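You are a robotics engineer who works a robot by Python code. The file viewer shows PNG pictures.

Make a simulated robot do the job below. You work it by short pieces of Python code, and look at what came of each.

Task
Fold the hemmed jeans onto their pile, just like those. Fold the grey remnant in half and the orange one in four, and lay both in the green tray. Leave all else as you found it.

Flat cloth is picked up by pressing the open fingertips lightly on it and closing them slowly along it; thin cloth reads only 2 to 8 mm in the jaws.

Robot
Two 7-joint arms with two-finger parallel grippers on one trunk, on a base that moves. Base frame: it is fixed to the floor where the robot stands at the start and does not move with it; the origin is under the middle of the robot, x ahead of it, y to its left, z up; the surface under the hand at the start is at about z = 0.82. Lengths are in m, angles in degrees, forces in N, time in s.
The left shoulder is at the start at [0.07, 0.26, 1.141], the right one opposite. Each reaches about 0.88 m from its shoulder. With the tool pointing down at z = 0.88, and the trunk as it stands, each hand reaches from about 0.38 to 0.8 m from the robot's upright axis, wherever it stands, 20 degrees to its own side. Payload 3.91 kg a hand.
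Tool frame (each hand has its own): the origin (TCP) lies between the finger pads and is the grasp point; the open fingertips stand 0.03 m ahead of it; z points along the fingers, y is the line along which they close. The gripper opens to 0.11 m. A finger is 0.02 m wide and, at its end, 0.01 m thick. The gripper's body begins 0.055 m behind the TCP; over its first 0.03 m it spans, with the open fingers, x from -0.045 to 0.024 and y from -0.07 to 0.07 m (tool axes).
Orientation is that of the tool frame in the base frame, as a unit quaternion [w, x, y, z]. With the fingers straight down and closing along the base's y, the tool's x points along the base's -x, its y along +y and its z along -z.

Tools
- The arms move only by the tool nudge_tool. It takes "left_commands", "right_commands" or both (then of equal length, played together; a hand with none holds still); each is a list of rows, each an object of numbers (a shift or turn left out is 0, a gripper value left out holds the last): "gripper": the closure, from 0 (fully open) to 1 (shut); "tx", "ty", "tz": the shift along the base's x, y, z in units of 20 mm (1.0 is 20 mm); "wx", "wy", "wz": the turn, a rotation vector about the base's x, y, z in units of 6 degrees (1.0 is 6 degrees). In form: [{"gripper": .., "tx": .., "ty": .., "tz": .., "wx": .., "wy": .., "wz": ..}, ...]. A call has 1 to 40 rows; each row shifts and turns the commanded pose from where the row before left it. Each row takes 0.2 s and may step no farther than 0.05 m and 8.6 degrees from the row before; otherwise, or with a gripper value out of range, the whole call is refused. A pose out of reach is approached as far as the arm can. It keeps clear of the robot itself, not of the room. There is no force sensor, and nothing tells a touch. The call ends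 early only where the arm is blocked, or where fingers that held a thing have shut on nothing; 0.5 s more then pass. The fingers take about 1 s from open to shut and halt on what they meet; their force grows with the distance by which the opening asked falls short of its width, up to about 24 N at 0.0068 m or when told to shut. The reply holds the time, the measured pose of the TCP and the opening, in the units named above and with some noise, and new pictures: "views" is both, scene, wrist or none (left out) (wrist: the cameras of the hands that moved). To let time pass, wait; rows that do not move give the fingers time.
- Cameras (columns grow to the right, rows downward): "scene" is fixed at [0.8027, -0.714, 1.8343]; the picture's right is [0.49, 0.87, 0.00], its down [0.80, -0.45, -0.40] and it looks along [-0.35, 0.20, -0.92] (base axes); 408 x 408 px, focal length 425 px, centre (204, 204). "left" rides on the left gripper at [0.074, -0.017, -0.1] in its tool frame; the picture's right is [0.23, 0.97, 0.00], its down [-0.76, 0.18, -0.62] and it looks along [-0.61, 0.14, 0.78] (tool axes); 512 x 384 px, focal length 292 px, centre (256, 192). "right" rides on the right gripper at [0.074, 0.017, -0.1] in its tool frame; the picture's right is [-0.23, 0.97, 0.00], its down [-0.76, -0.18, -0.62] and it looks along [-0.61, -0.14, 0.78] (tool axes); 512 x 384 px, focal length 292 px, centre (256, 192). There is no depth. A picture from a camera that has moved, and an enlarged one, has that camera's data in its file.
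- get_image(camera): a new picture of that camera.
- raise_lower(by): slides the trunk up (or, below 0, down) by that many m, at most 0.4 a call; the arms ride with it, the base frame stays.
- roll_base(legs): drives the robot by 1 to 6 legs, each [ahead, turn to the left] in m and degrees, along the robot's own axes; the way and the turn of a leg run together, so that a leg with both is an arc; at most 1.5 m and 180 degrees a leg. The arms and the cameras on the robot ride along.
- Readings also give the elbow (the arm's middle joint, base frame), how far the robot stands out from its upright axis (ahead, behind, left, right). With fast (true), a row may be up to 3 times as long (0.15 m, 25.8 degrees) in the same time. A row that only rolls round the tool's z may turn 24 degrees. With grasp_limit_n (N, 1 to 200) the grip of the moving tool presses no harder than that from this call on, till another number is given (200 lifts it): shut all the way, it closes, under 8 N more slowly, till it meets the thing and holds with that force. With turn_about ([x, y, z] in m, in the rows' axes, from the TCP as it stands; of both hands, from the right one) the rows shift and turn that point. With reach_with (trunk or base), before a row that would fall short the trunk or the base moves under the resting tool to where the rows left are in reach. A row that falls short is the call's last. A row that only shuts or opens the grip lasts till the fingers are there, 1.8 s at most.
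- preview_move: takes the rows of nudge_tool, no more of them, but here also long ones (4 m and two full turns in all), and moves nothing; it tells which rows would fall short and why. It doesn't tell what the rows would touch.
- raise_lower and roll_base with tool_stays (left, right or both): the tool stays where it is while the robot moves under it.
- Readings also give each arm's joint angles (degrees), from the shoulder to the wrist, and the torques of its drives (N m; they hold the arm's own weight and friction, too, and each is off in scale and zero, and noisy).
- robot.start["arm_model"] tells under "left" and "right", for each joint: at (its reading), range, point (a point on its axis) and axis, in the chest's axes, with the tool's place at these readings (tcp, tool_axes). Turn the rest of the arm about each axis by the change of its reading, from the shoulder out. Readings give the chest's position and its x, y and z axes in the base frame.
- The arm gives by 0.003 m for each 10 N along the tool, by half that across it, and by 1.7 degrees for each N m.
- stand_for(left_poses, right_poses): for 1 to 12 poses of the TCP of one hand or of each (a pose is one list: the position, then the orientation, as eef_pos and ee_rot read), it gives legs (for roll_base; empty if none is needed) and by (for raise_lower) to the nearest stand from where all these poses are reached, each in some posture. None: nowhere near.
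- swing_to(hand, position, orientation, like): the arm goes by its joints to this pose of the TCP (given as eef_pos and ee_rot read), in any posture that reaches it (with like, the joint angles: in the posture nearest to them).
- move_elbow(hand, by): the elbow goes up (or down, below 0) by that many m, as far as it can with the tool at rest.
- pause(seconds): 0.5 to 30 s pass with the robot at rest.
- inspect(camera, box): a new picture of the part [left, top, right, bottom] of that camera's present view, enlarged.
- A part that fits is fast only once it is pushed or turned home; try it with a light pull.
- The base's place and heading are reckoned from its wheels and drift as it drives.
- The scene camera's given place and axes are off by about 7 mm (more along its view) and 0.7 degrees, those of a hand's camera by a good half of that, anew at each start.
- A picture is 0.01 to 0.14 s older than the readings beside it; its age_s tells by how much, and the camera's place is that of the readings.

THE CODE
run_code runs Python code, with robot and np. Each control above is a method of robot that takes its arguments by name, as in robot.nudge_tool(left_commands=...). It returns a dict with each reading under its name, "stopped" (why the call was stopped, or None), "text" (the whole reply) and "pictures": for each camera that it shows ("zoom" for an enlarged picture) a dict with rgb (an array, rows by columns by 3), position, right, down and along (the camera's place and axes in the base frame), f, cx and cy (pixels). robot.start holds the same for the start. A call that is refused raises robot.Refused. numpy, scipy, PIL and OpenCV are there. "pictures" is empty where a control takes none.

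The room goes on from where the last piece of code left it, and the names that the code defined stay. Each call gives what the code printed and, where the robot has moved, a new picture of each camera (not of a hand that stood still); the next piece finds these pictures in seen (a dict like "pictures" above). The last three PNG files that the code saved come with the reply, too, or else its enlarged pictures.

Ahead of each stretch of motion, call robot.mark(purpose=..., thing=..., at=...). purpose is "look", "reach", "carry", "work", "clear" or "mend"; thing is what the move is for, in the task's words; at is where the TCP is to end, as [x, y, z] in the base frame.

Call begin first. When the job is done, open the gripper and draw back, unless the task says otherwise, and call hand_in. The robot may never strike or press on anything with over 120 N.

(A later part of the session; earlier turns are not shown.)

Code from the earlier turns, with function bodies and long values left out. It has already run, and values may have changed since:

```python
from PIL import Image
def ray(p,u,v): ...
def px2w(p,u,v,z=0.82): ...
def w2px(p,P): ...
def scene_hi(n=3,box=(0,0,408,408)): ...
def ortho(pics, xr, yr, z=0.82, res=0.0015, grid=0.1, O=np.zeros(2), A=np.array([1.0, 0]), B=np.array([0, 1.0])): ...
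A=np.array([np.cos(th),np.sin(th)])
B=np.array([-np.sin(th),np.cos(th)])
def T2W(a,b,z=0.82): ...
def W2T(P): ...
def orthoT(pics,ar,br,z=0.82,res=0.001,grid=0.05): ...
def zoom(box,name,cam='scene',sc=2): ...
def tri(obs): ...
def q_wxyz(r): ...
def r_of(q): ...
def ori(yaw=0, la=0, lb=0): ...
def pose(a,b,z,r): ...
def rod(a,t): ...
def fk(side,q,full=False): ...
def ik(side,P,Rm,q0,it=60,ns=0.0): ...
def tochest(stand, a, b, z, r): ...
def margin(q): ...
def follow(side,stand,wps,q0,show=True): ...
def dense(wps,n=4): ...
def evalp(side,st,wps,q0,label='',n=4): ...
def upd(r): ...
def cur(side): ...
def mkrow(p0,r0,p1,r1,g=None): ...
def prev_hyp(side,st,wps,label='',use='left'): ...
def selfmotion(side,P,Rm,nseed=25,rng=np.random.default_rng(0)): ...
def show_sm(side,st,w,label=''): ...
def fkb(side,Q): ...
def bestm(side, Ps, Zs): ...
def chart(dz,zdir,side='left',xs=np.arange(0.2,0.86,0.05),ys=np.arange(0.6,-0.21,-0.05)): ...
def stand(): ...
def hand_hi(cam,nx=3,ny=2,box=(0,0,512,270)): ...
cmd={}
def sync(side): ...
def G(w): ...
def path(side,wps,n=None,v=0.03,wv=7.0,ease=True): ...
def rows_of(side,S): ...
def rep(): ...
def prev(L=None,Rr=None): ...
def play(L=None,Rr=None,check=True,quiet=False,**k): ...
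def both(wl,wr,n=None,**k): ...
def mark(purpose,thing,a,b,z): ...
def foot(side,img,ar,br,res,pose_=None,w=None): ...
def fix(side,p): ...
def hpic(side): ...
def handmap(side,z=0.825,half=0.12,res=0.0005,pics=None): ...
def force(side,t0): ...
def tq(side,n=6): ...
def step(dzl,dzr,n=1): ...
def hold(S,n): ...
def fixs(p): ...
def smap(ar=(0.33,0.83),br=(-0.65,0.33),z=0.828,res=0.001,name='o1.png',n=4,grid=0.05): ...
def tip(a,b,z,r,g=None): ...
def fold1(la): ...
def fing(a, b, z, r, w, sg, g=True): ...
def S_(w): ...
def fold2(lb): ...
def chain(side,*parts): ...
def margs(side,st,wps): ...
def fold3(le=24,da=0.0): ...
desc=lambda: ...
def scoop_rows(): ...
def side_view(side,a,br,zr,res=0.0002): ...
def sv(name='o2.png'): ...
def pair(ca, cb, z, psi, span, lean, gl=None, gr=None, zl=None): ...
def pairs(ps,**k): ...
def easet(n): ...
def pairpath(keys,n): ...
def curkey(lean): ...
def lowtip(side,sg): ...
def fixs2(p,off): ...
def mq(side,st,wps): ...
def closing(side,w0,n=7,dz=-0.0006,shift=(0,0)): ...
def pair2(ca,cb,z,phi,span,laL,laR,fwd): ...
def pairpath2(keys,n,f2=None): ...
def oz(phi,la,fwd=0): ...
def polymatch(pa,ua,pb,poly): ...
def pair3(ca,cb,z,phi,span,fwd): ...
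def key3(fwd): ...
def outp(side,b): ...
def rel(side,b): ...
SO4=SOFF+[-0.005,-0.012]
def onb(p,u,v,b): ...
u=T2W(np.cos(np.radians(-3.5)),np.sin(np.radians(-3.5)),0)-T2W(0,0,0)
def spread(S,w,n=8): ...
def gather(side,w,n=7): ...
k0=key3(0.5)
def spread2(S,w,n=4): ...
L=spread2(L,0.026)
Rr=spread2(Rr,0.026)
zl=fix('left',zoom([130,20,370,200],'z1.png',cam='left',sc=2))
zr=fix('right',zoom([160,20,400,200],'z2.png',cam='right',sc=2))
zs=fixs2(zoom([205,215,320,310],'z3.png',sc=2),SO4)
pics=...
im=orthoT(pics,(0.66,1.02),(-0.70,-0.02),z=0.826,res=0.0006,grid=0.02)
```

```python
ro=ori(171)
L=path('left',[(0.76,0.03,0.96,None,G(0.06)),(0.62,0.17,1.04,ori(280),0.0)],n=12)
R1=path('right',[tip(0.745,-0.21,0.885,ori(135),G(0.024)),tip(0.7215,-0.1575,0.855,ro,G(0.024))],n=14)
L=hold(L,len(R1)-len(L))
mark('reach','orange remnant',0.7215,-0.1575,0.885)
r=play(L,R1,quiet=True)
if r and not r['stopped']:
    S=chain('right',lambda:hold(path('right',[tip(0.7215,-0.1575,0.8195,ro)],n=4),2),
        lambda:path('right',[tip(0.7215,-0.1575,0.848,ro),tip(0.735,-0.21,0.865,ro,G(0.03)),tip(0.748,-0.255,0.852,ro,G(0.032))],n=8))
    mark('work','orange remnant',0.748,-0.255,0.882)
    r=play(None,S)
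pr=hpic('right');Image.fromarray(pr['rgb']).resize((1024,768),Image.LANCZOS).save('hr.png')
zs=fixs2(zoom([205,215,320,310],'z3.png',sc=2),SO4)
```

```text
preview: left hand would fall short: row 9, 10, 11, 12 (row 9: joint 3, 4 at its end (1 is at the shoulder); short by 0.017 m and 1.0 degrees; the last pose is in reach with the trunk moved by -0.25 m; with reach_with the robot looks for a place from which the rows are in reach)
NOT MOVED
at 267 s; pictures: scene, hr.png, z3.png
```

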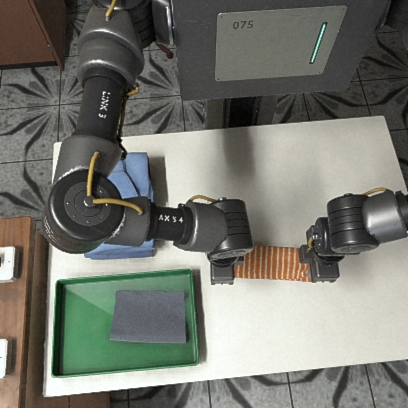

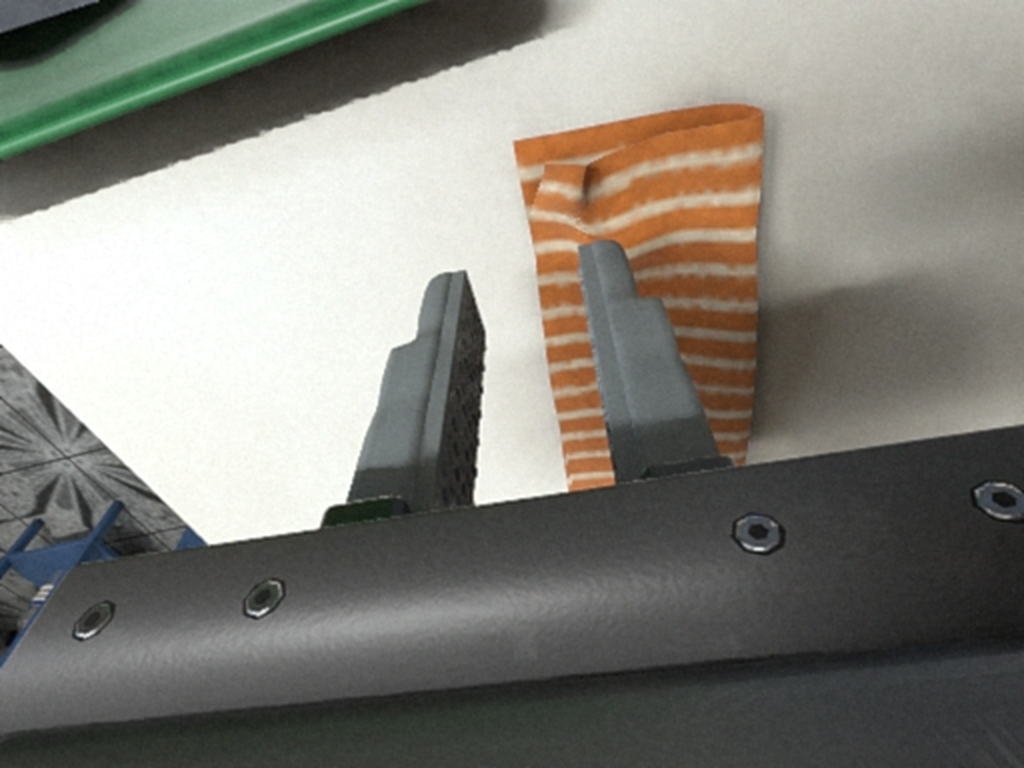

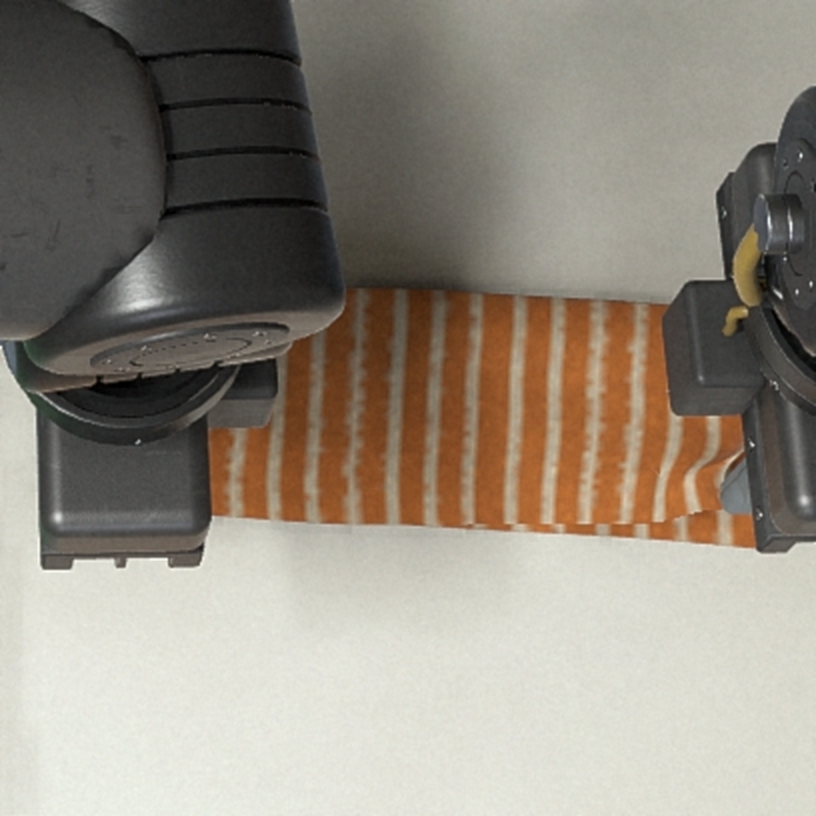

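```python
L=path('left',[(0.79,0.03,0.96,None,G(0.06)),(0.76,0.16,1.01,None,0.0)],n=11)
L=hold(L,len(R1)-len(L))
print(prev(L,R1))
st=stand();print(st)
for fw in (0,10,20):
    print(fw,mq('right',st,[tip(0.78,-0.20,1.02,ori(171,fw)),tip(0.80,-0.40,1.09,ori(130,fw)),tip(0.80,-0.588,1.06,ori(90,fw)),tip(0.88,-0.588,1.01,ori(90,fw)),tip(0.93,-0.588,0.95,ori(90,fw)),tip(0.945,-0.588,0.90,ori(90,fw)),tip(0.90,-0.588,0.87,ori(90,fw)),tip(0.84,-0.588,0.83,ori(90,fw))]))
```

```text
preview: every row is in reach
True
(np.float64(0.33925052180150256), np.float64(-0.14603144680995334), np.float64(-1.0999999999999979), 1.2855)
0 ['25/24', '18/42', '9/48', '15/39', '18/33', '18/26', '22/32', '26/36']
10 ['23/32', '15/47', '12/51', '18/44', '23/36', '27/33', '27/36', '30/35']
20 ['18/41', '7/54', '15/53', '22/44', '27/38', '32/32', '36/32', '38/29']
at 267 s; pictures: scene
```

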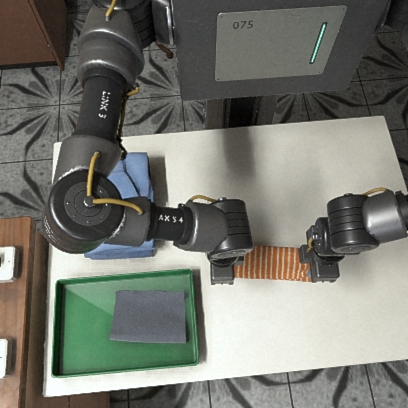

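```python
mark('reach','orange remnant',0.7215,-0.1575,0.885)
r=play(L,R1,quiet=True)
if r and not r['stopped']:
    S=chain('right',lambda:hold(path('right',[tip(0.7215,-0.1575,0.8195,ro)],n=4),2),
        lambda:path('right',[tip(0.7215,-0.1575,0.848,ro),tip(0.735,-0.21,0.865,ro,G(0.03)),tip(0.748,-0.255,0.852,ro,G(0.032))],n=8))
    mark('work','orange remnant',0.748,-0.255,0.882)
    r=play(None,S)
pr=hpic('right');Image.fromarray(pr['rgb']).resize((1024,768),Image.LANCZOS).save('hr.png')
zs=fixs2(zoom([205,215,320,310],'z3.png',sc=2),SO4)
```

```text
preview: every row is in reach
preview: every row is in reach
l T [0.7597 0.1616 1.0101] err mm [-0.3  1.6  0.1] ang 0.2 w 0.11 q [ 108.   48. -120.  129.  -70.   -1.   74.] tq [16.17, -4.25, 7.94, 0.19, 0.06, 0.13, 0.03]
r T [ 0.7485 -0.2533  0.8826] err mm [0.5 1.7 0.6] ang 0.4 w 0.0307 q [  92.    8. -126.  112.  -56.  -11.   18.] tq [19.56, 0.44, 6.21, 1.01, -0.01, 0.02, 0.21]
stand [ 0.339 -0.146 -1.1    1.286] stopped None
at 274 s; pictures: scene, right, left, hr.png, z3.png
```

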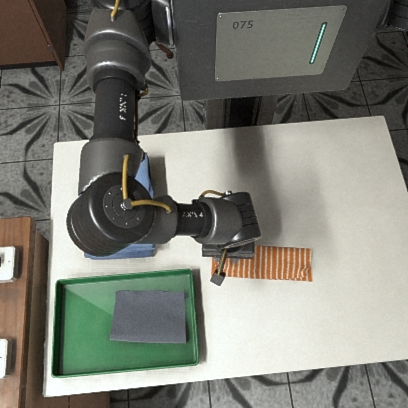

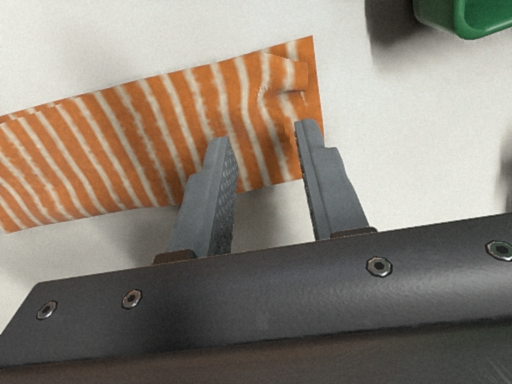

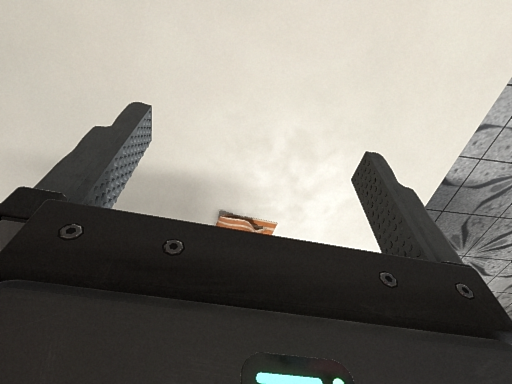

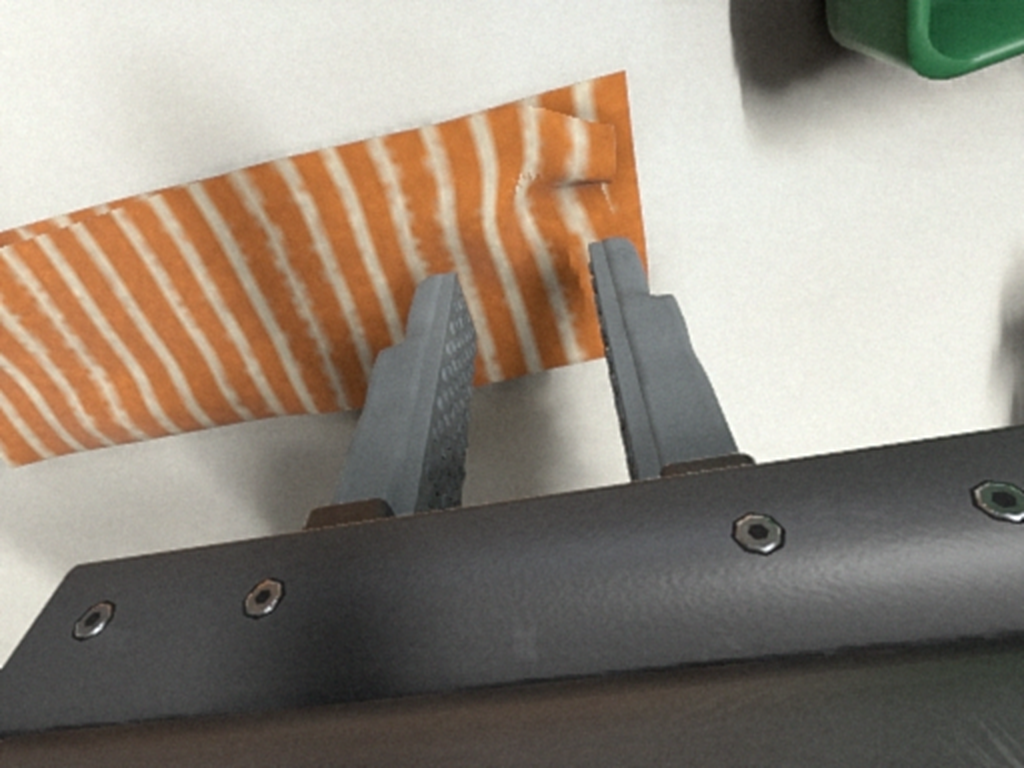

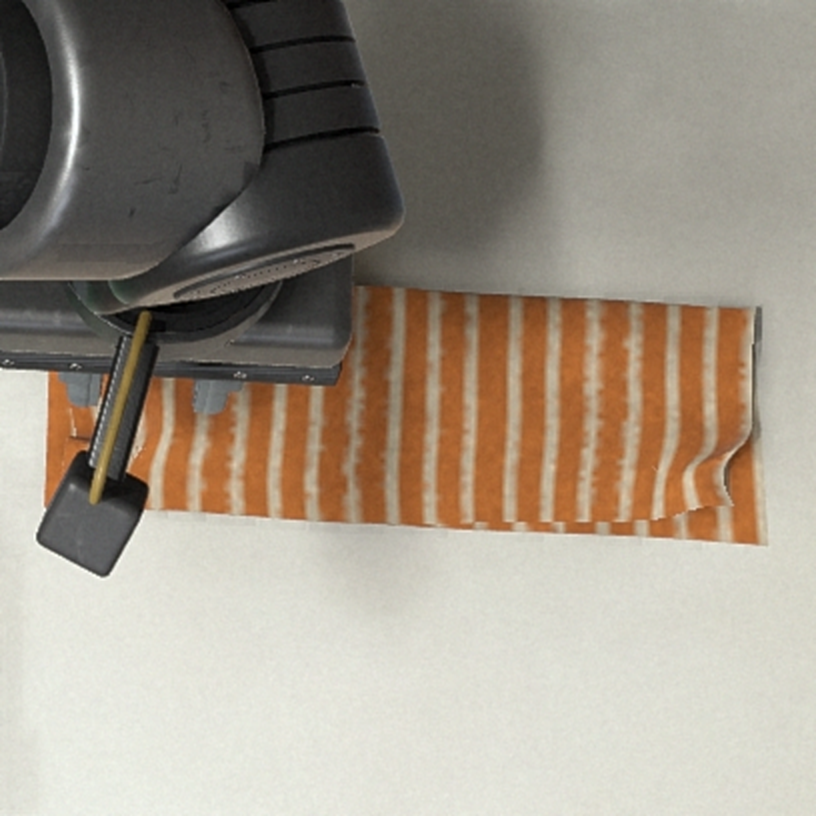

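```python
Image.fromarray(handmap('right',z=0.824,half=0.09,res=0.00025,pics=[pr])).save('hm.png')
for nm,uv,z in [('corner',(625,70),0.822),('end',(648,275),0.822),('fold',(600,358),0.828),('fold2',(300,413),0.826),('topc',(615,125),0.826),('edge',(300,155),0.822)]:
    print('R',nm,np.round(W2T(px2w(pr,uv[0]/2,uv[1]/2,z)),4))
```

```text
R corner [ 0.7815 -0.2912  0.822 ]
R end [ 0.7242 -0.2825  0.822 ]
R fold [ 0.704  -0.2603  0.828 ]
R fold2 [ 0.7197 -0.1532  0.826 ]
R topc [ 0.7712 -0.2851  0.826 ]
R edge [ 0.7948 -0.2046  0.822 ]
at 274 s; pictures: hm.png
```

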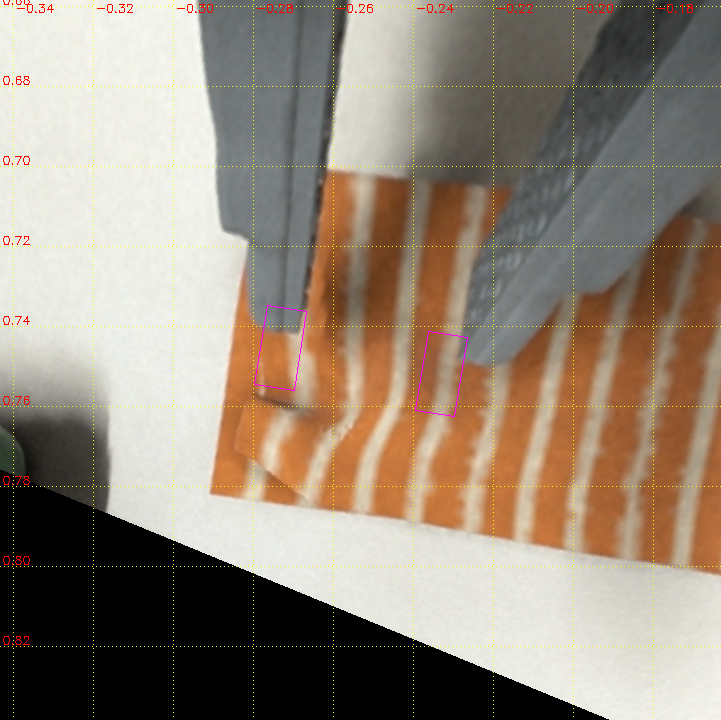

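```python
mark('reach','orange remnant',0.747,-0.255,0.85)
S=chain('right',lambda:hold(path('right',[tip(0.747,-0.255,0.8197,ro,G(0.035))],n=4),1),lambda:closing('right',0.035,n=8))
r=play(None,S)
if r and not r['stopped']:
    mark('carry','orange remnant',0.75,-0.245,0.90)
    r=play(None,path('right',[tip(0.747,-0.254,0.84,ro),tip(0.75,-0.243,0.875,ro)],n=5))
pr=hpic('right');Image.fromarray(pr['rgb']).resize((1024,768),Image.LANCZOS).save('hr.png')
zs=fixs2(zoom([205,215,320,310],'z3.png',sc=2),SO4)
```

```text
preview: every row is in reach
l T [0.7593 0.1616 1.0103] err mm [-0.7  1.6  0.3] ang 0.3 w 0.11 q [ 108.   48. -120.  129.  -70.   -1.   74.] tq [15.86, -3.45, 7.58, 0.56, 0.06, 0.14, 0.05]
r T [ 0.7478 -0.2532  0.8517] err mm [0.8 1.8 2.6] ang 0.3 w 0.0018 q [  88.    8. -127.  108.  -55.  -13.   15.] tq [17.04, 0.82, 4.41, 0.88, 0.09, -0.05, 0.15]
stand [ 0.339 -0.146 -1.1    1.286] stopped None
preview: every row is in reach
l T [0.7596 0.1616 1.0103] err mm [-0.4  1.6  0.3] ang 0.2 w 0.11 q [ 108.   48. -120.  129.  -70.   -1.   74.] tq [16.1, -3.92, 7.6, 0.43, 0.16, 0.12, 0.06]
r T [ 0.7501 -0.2411  0.906 ] err mm [0.1 1.9 1. ] ang 0.2 w 0.0018 q [  95.    7. -124.  113.  -57.   -8.   21.] tq [19.36, 0.83, 6.01, -0.18, 0.0, 0.1, 0.18]
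stand [ 0.339 -0.146 -1.1    1.284] stopped None
at 280 s; pictures: scene, right, hr.png, z3.png
```

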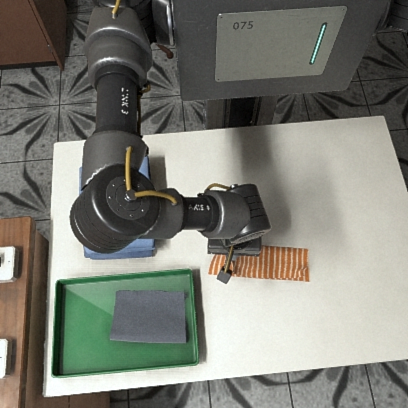

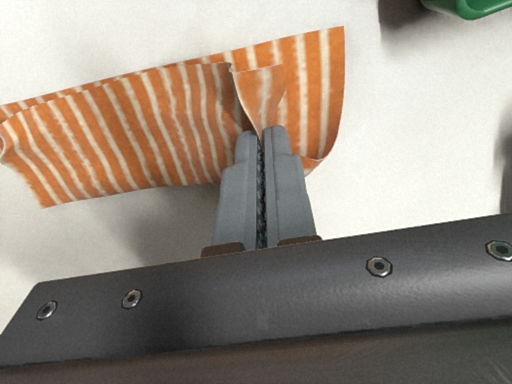

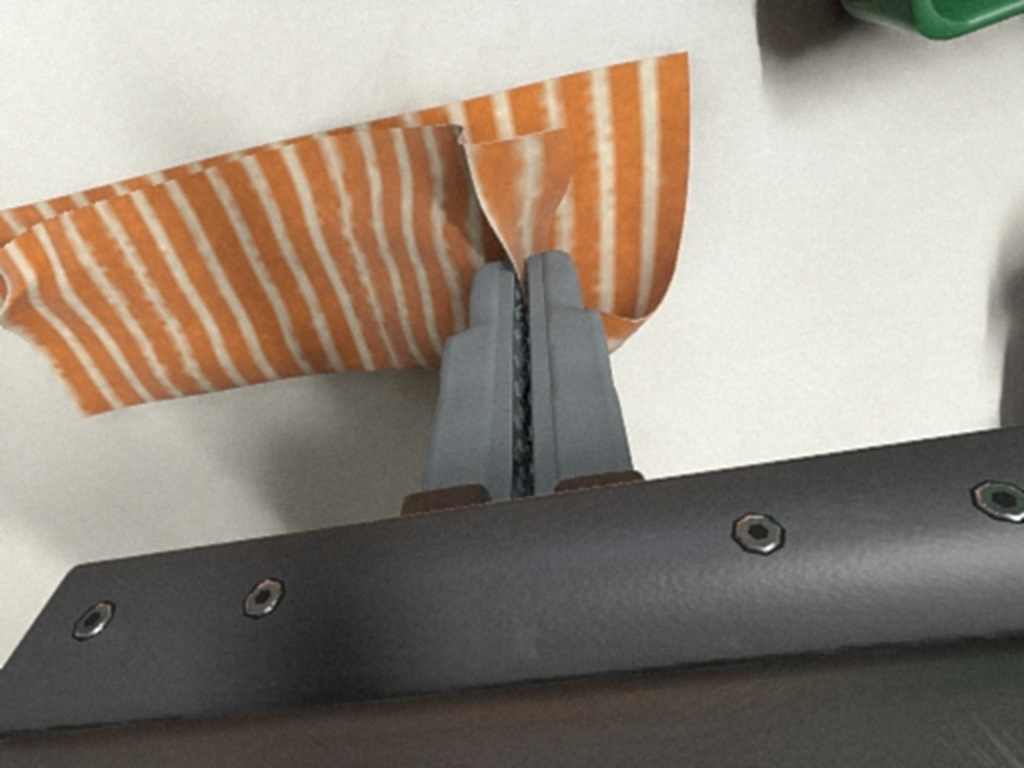

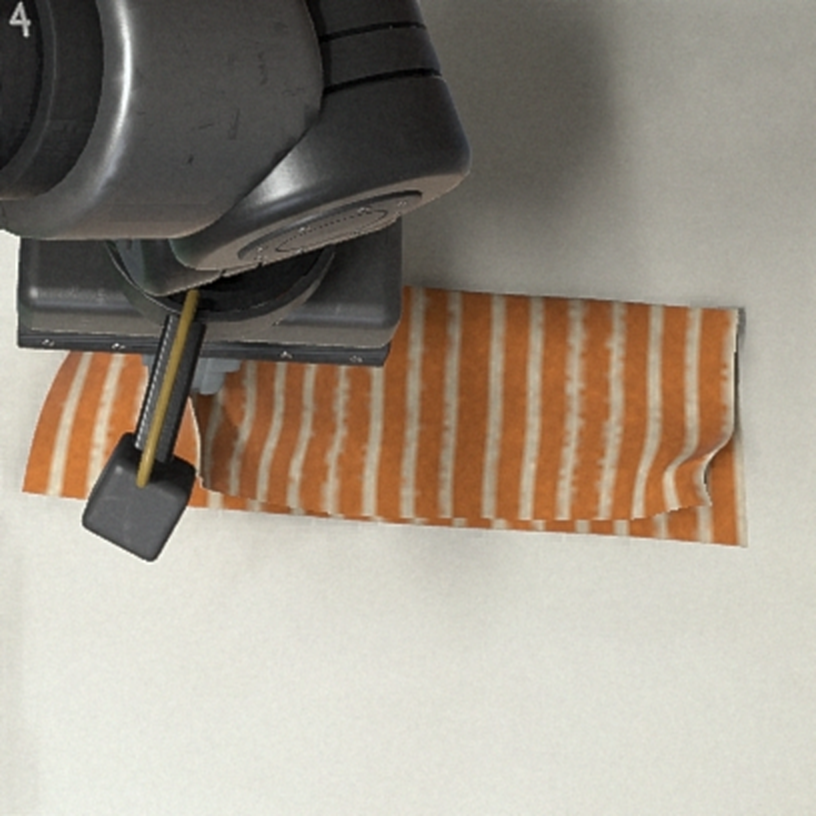

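```python
for nm,uv,z in [('corner',(688,52),0.822),('end',(688,150),0.822),('end',(682,240),0.822),('edge',(460,102),0.822),('edge',(200,162),0.822),('fold2',(300,375),0.826),('foldL',(83,415),0.828)]:
    print('R',nm,np.round(W2T(px2w(pr,uv[0]/2,uv[1]/2,z)),4))
for uv,z in [((23,490),.822),((747,547),.822),((740,310),.828),((420,525),.822),((420,288),.826)]:
    print(uv,np.round(W2T(px2w(zs,uv[0]/2,uv[1]/2,z)),4))
zr=fix('right',zoom([180,0,400,190],'z2.png',cam='right',sc=2))
```

```text
R corner [ 0.7753 -0.2983  0.822 ]
R end [ 0.749  -0.2929  0.822 ]
R end [ 0.7205 -0.285   0.822 ]
R edge [ 0.7877 -0.2341  0.822 ]
R edge [ 0.8027 -0.1518  0.822 ]
R fold2 [ 0.7229 -0.1343  0.826 ]
R foldL [ 0.74   -0.0409  0.828 ]
(23, 490) [ 0.7729 -0.3006  0.822 ]
(747, 547) [ 0.815  -0.0579  0.822 ]
(740, 310) [ 0.7338 -0.046   0.828 ]
(420, 525) [ 0.7973 -0.1672  0.822 ]
(420, 288) [ 0.715  -0.1554  0.826 ]
at 280 s; pictures: z2.png
```

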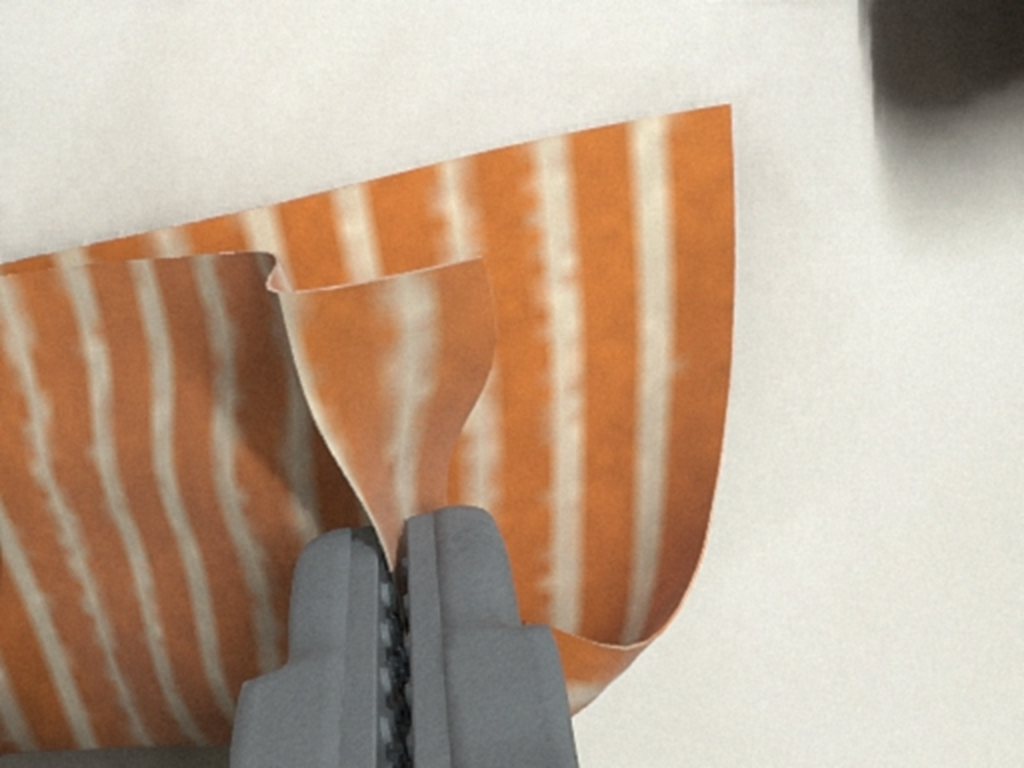

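```python
ro=ori(169.5)
e=np.array([np.sin(np.radians(10.5)),np.cos(np.radians(10.5))])
c0=np.array([0.7455,-0.2467])
mark('mend','orange remnant',c0[0],c0[1],0.86)
r=play(None,path('right',[tip(0.749,-0.245,0.848,ro),tip(c0[0],c0[1],0.829,ro)],n=5))
pr=hpic('right');Image.fromarray(pr['rgb']).resize((1024,768),Image.LANCZOS).save('hr.png')
zr=fix('right',zoom([160,30,400,210],'z2.png',cam='right',sc=2))
zs=fixs2(zoom([205,215,320,310],'z3.png',sc=2),SO4)
```

```text
preview: every row is in reach
l T [0.7594 0.1615 1.0103] err mm [-0.6  1.5  0.3] ang 0.3 w 0.11 q [ 108.   48. -120.  129.  -70.   -1.   74.] tq [15.81, -4.11, 7.46, 0.26, 0.08, 0.07, 0.01]
r T [ 0.746  -0.2447  0.861 ] err mm [0.5 2.  2. ] ang 0.4 w 0.0018 q [  89.    7. -126.  109.  -56.  -12.   19.] tq [17.3, 1.36, 4.95, 0.99, 0.29, -0.07, 0.12]
stand [ 0.339 -0.146 -1.1    1.284] stopped None
at 282 s; pictures: scene, right, hr.png, z2.png, z3.png
```

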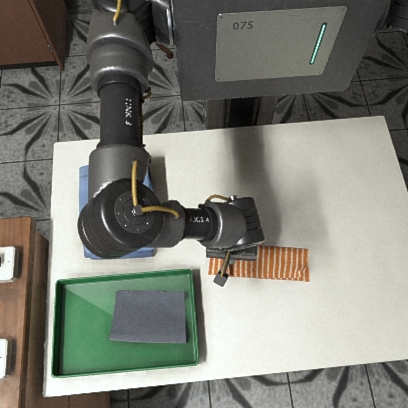

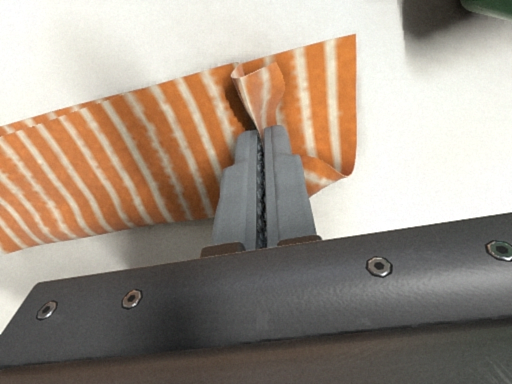

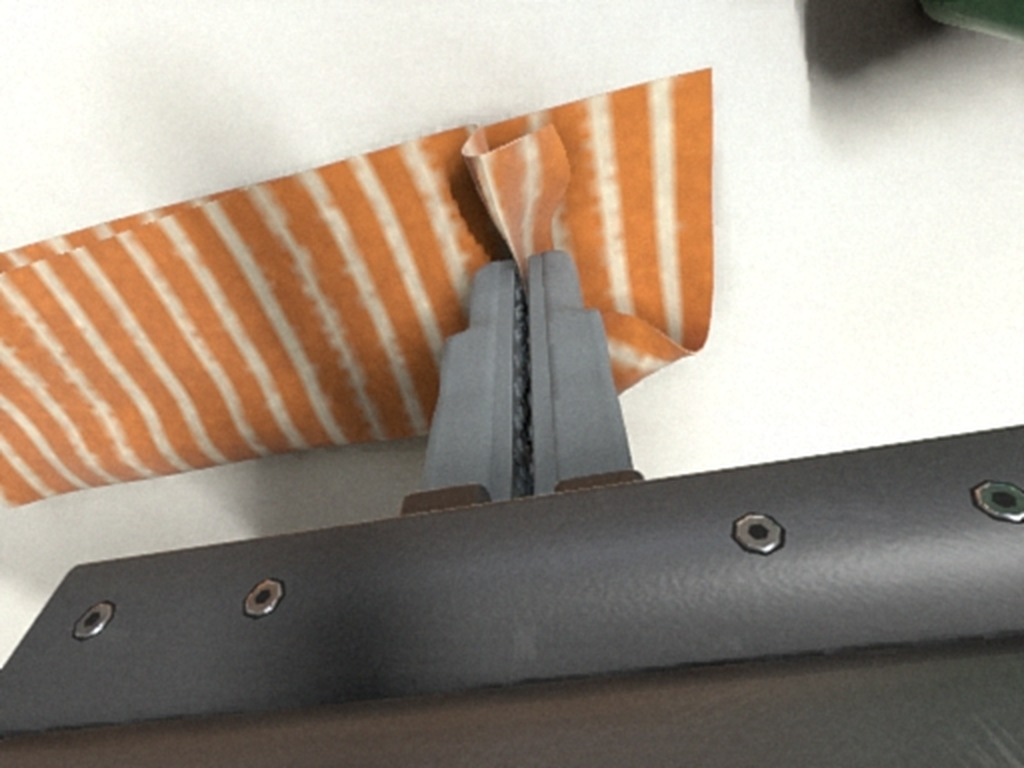

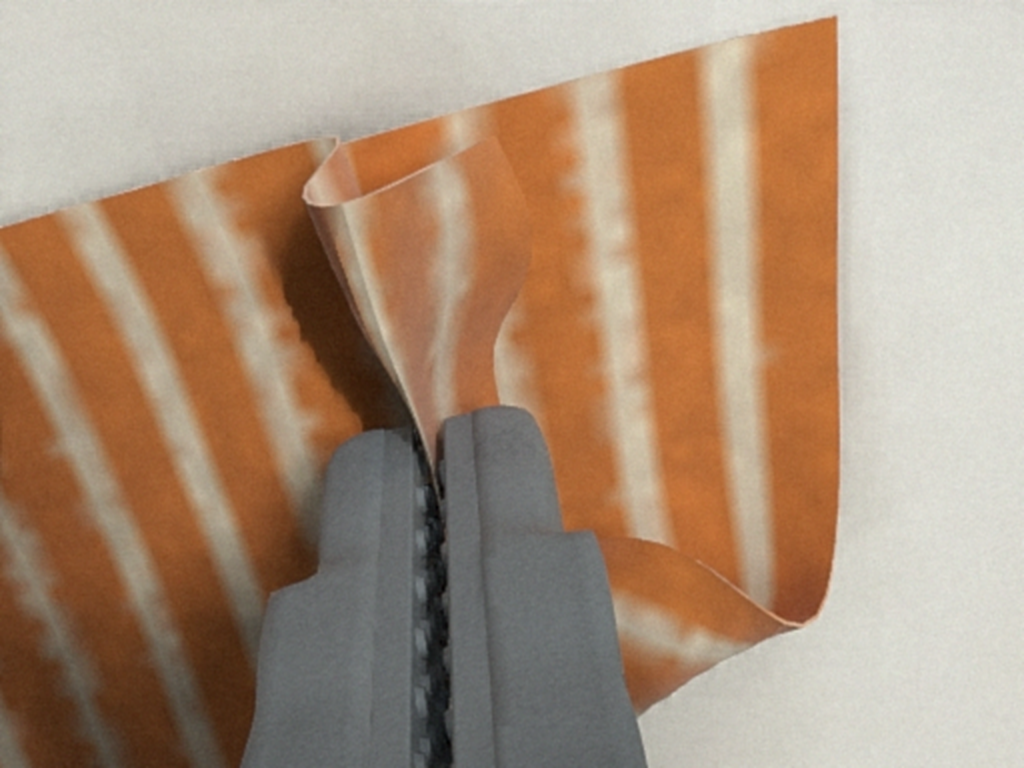

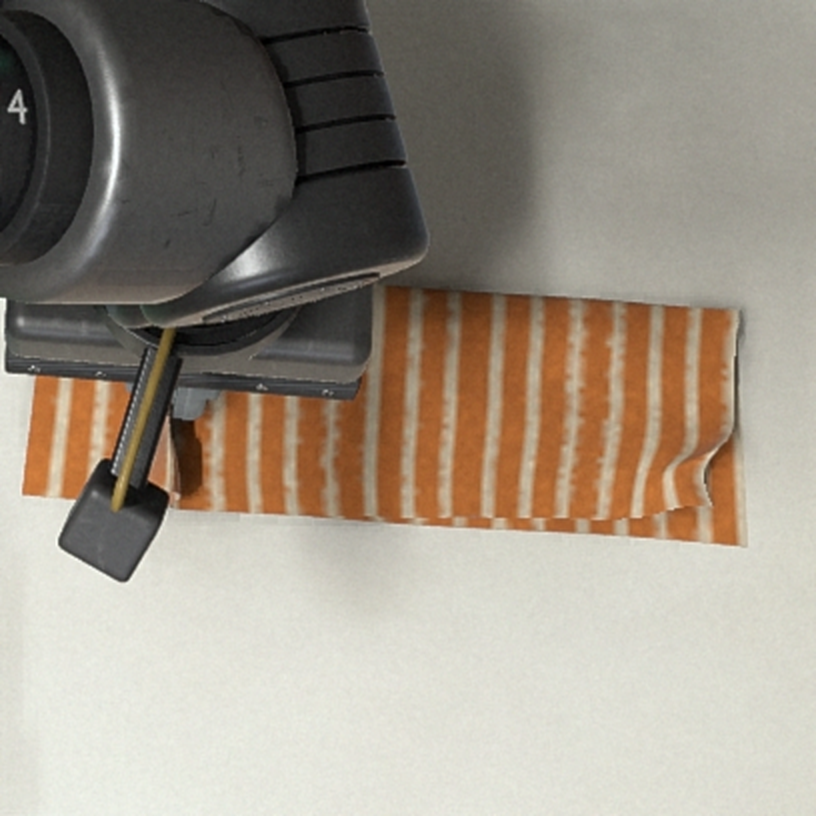

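```python
print('corner',np.round(W2T(px2w(pr,711/2,68/2,0.822)),4),np.round(W2T(px2w(pr,713/2,270/2,0.822)),4))
eW=T2W(e[0],e[1],0)-T2W(0,0,0)
def spr(side,w0,w1,n,d):
    p_,r_,g_=cmd[side];out=[]
    for k in range(n):
        wk=w0+(w1-w0)*(k+1)/n
        out.append((p_+d*(max(wk,0.002)-w0)/2,r_,G(wk)))
    return out
mark('mend','orange remnant',0.741,-0.27,0.85)
S=chain('right',lambda:hold(path('right',[tip(c0[0],c0[1],0.8188,ro)],n=3),1),lambda:hold(spr('right',0.002,0.048,8,-eW),1))
r=play(None,S)
pr=hpic('right');Image.fromarray(pr['rgb']).resize((1024,768),Image.LANCZOS).save('hr.png')
zr=fix('right',zoom([160,30,400,210],'z2.png',cam='right',sc=2))
Image.fromarray(handmap('right',z=0.823,half=0.09,res=0.00025,pics=[pr])).save('hm.png')
```

```text
corner [ 0.7758 -0.2985  0.822 ] [ 0.7279 -0.2889  0.822 ]
preview: every row is in reach
l T [0.7593 0.1617 1.0103] err mm [-0.7  1.7  0.3] ang 0.3 w 0.11 q [ 108.   48. -120.  129.  -70.   -1.   74.] tq [16.06, -3.89, 7.46, 0.28, 0.09, 0.11, 0.07]
r T [ 0.7424 -0.2665  0.8516] err mm [1.1 2.8 2.8] ang 0.4 w 0.0478 q [  88.   10. -127.  111.  -55.  -14.   17.] tq [16.78, 1.8, 3.83, 1.14, -0.41, 0.07, 0.1]
stand [ 0.339 -0.146 -1.1    1.284] stopped None
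at 285 s; pictures: scene, right, hr.png, z2.png, hm.png
```

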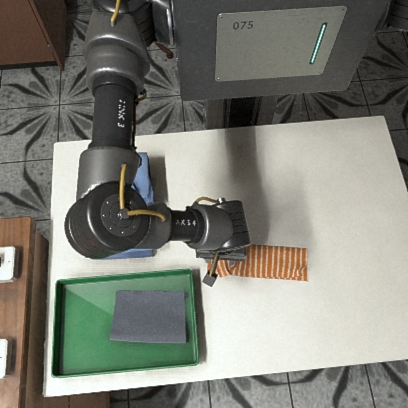

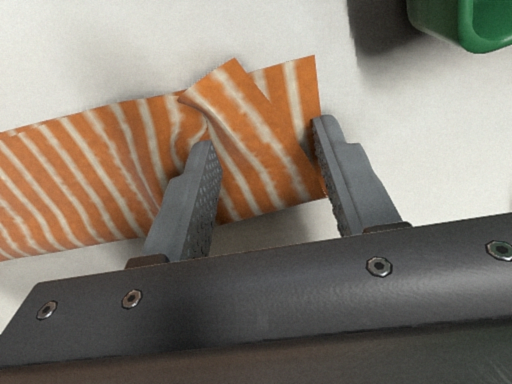

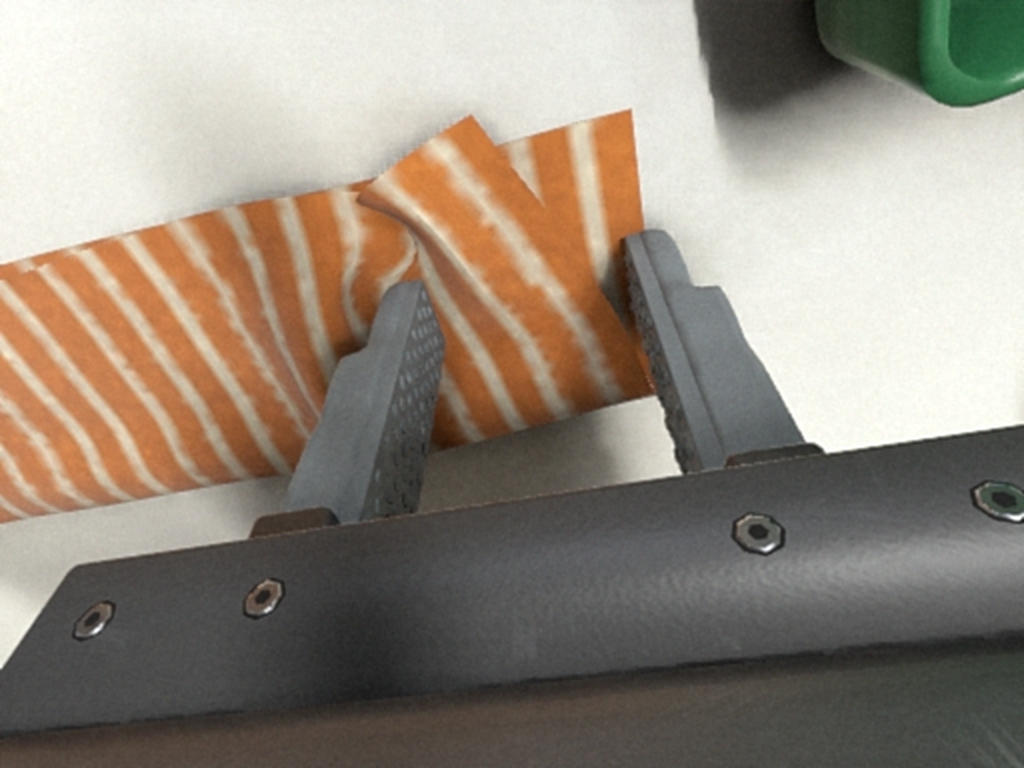

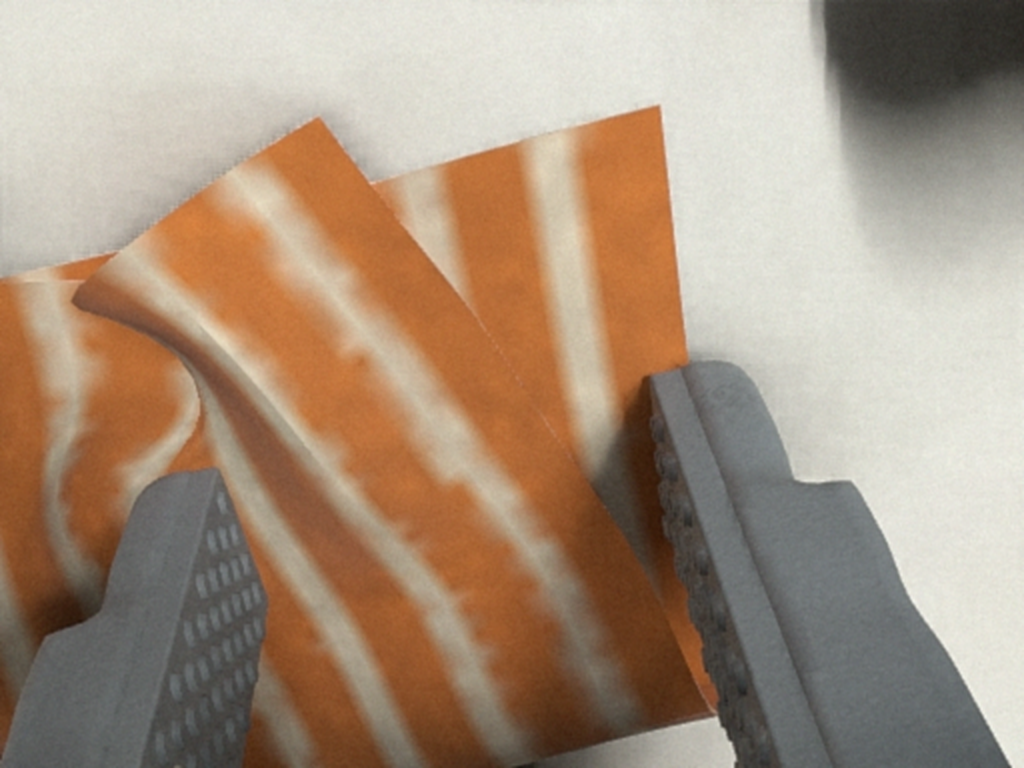

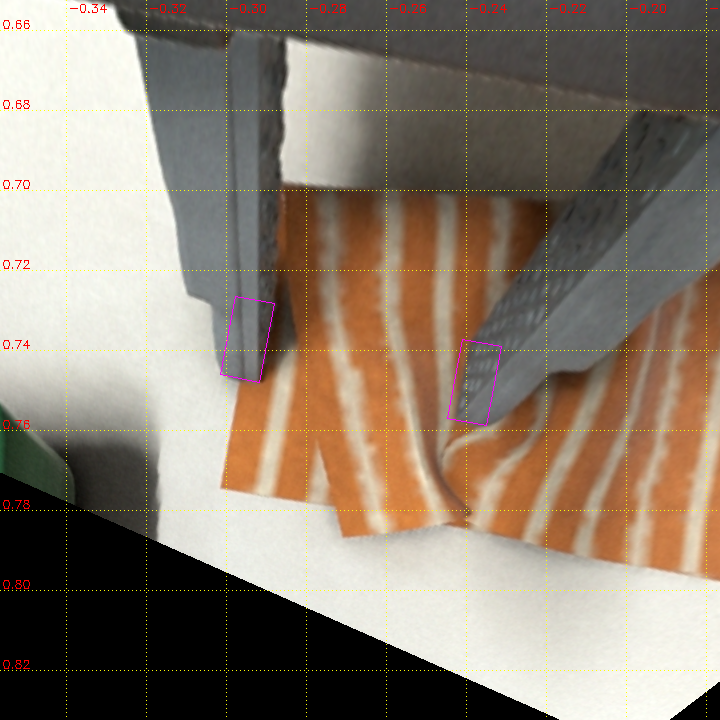

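```python
p_,r_=cur('right')[:2]
for sg in (1,-1): print(sg,np.round(W2T(p_+r_.apply([0,sg*0.029,0.03])),4))
print(np.round(np.degrees((r_*cmd['right'][1].inv()).as_rotvec())@np.array([A,B,[0,0,1]]).T,2))
zs=fixs2(zoom([195,235,255,295],'z3.png',sc=2),SO4)
```

```text
1 [ 0.7371 -0.2948  0.8215]
-1 [ 0.7479 -0.2379  0.8217]
Traceback (most recent call last):
  File "code126", line 4, in <module>
    print(np.round(np.degrees((r_*cmd['right'][1].inv()).as_rotvec())@np.array([A,B,[0,0,1]]).T,2))
                                                                      ~~~~~~~~^^^^^^^^^^^^^^^
ValueError: setting an array element with a sequence. The requested array has an inhomogeneous shape after 1 dimensions. The detected shape was (3,) + inhomogeneous part.
at 285 s; pictures: none, as the robot has not moved
```

```python
ri=ori(165)
t0=W2T(cmd['right'][0])
mark('mend','orange remnant',0.775,-0.247,0.882)
r=play(None,path('right',[tip(t0[0]+0.003,t0[1],0.845,ro),tip(0.762,-0.255,0.858,ri,G(0.04)),tip(0.774,-0.247,0.852,ri,G(0.038))],n=6))
pr=hpic('right')
zr=fix('right',zoom([140,0,380,180],'z2.png',cam='right',sc=2))
Image.fromarray(handmap('right',z=0.823,half=0.09,res=0.00025,pics=[pr])).save('hm.png')
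zs=fixs2(zoom([195,225,275,305],'z3.png',sc=2),SO4)
```

```text
preview: every row is in reach
l T [0.7598 0.1616 1.0103] err mm [-0.2  1.6  0.3] ang 0.2 w 0.11 q [ 109.   48. -120.  129.  -70.   -0.   74.] tq [16.2, -3.29, 7.67, 0.36, 0.07, 0.13, 0.0]
r T [ 0.7744 -0.2451  0.8825] err mm [0.4 1.9 0.5] ang 0.2 w 0.0395 q [  92.    7. -124.  107.  -56.   -7.   21.] tq [19.77, 1.34, 6.06, -0.17, 0.15, -0.08, 0.09]
stand [ 0.339 -0.146 -1.1    1.283] stopped None
at 286 s; pictures: scene, right, z2.png, hm.png, z3.png
```

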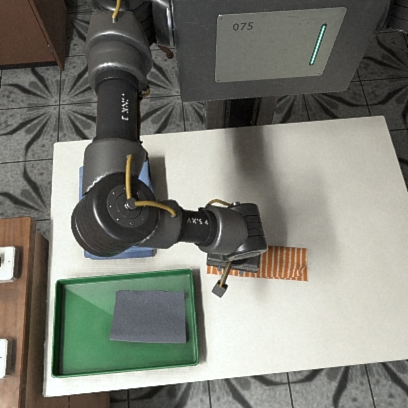

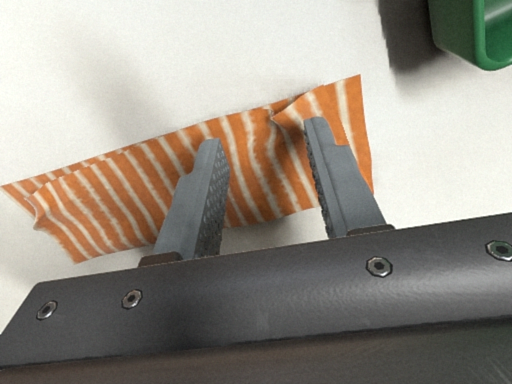

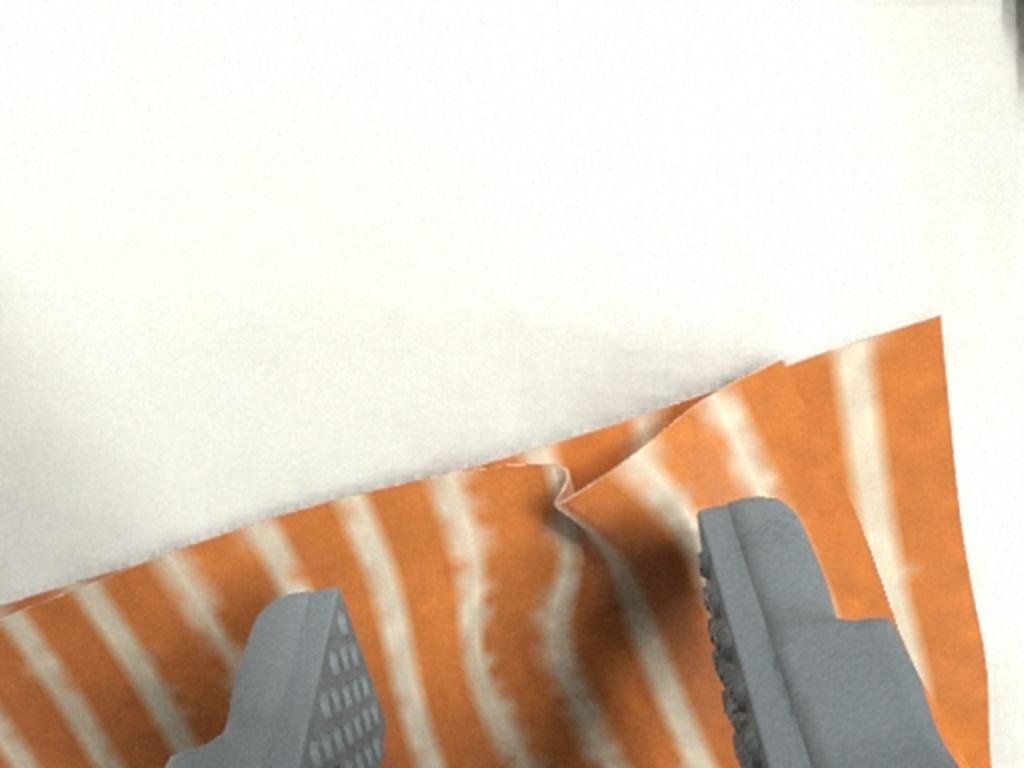

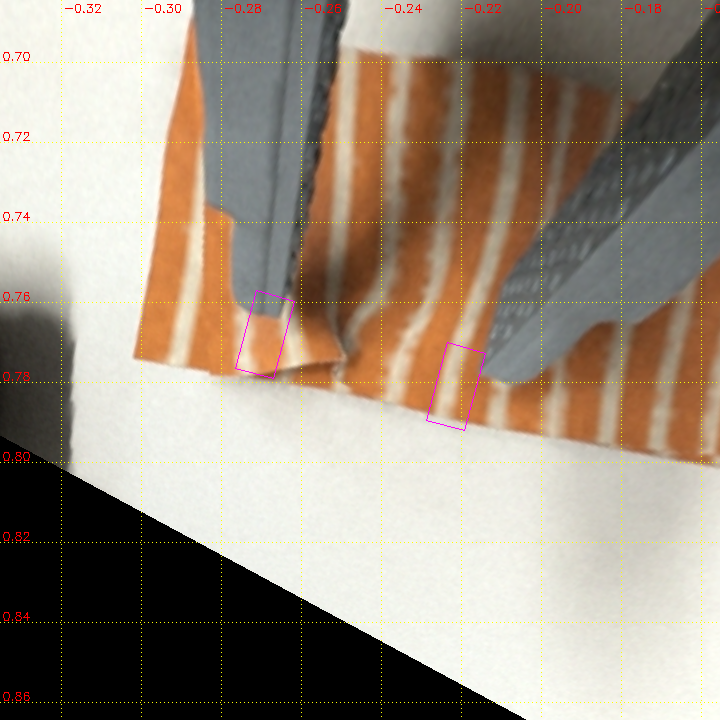

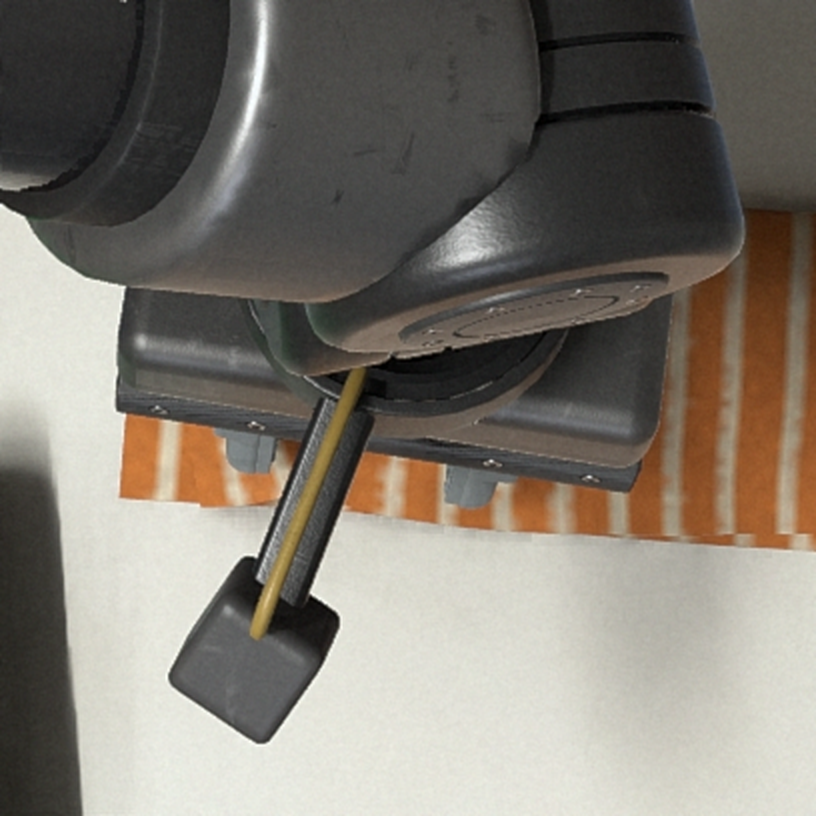

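```python
e2=np.array([np.sin(np.radians(15)),np.cos(np.radians(15))]);e2W=T2W(e2[0],e2[1],0)-T2W(0,0,0)
mark('mend','orange remnant',0.766,-0.265,0.85)
S=chain('right',lambda:hold(path('right',[tip(0.7686,-0.2535,0.84,ri),tip(0.7686,-0.2535,0.8175,ri)],n=5),1),lambda:hold(spr('right',0.038,0.060,5,-e2W),1))
r=play(None,S)
pr=hpic('right')
zr=fix('right',zoom([140,30,380,210],'z2.png',cam='right',sc=2))
Image.fromarray(handmap('right',z=0.823,half=0.09,res=0.00025,pics=[pr])).save('hm.png')
```

```text
preview: every row is in reach
l T [0.7592 0.1622 1.0101] err mm [-0.8  2.2  0.1] ang 0.3 w 0.11 q [ 109.   48. -120.  129.  -70.   -0.   74.] tq [16.35, -4.09, 7.68, 0.42, 0.09, 0.1, 0.03]
r T [ 0.7666 -0.2603  0.8517] err mm [0.9 3.8 4.2] ang 0.4 w 0.059 q [  89.    9. -126.  106.  -55.  -11.   18.] tq [16.15, 2.2, 2.59, 0.72, -0.51, 0.06, 0.1]
stand [ 0.339 -0.146 -1.1    1.283] stopped None
at 289 s; pictures: scene, right, z2.png, hm.png
```

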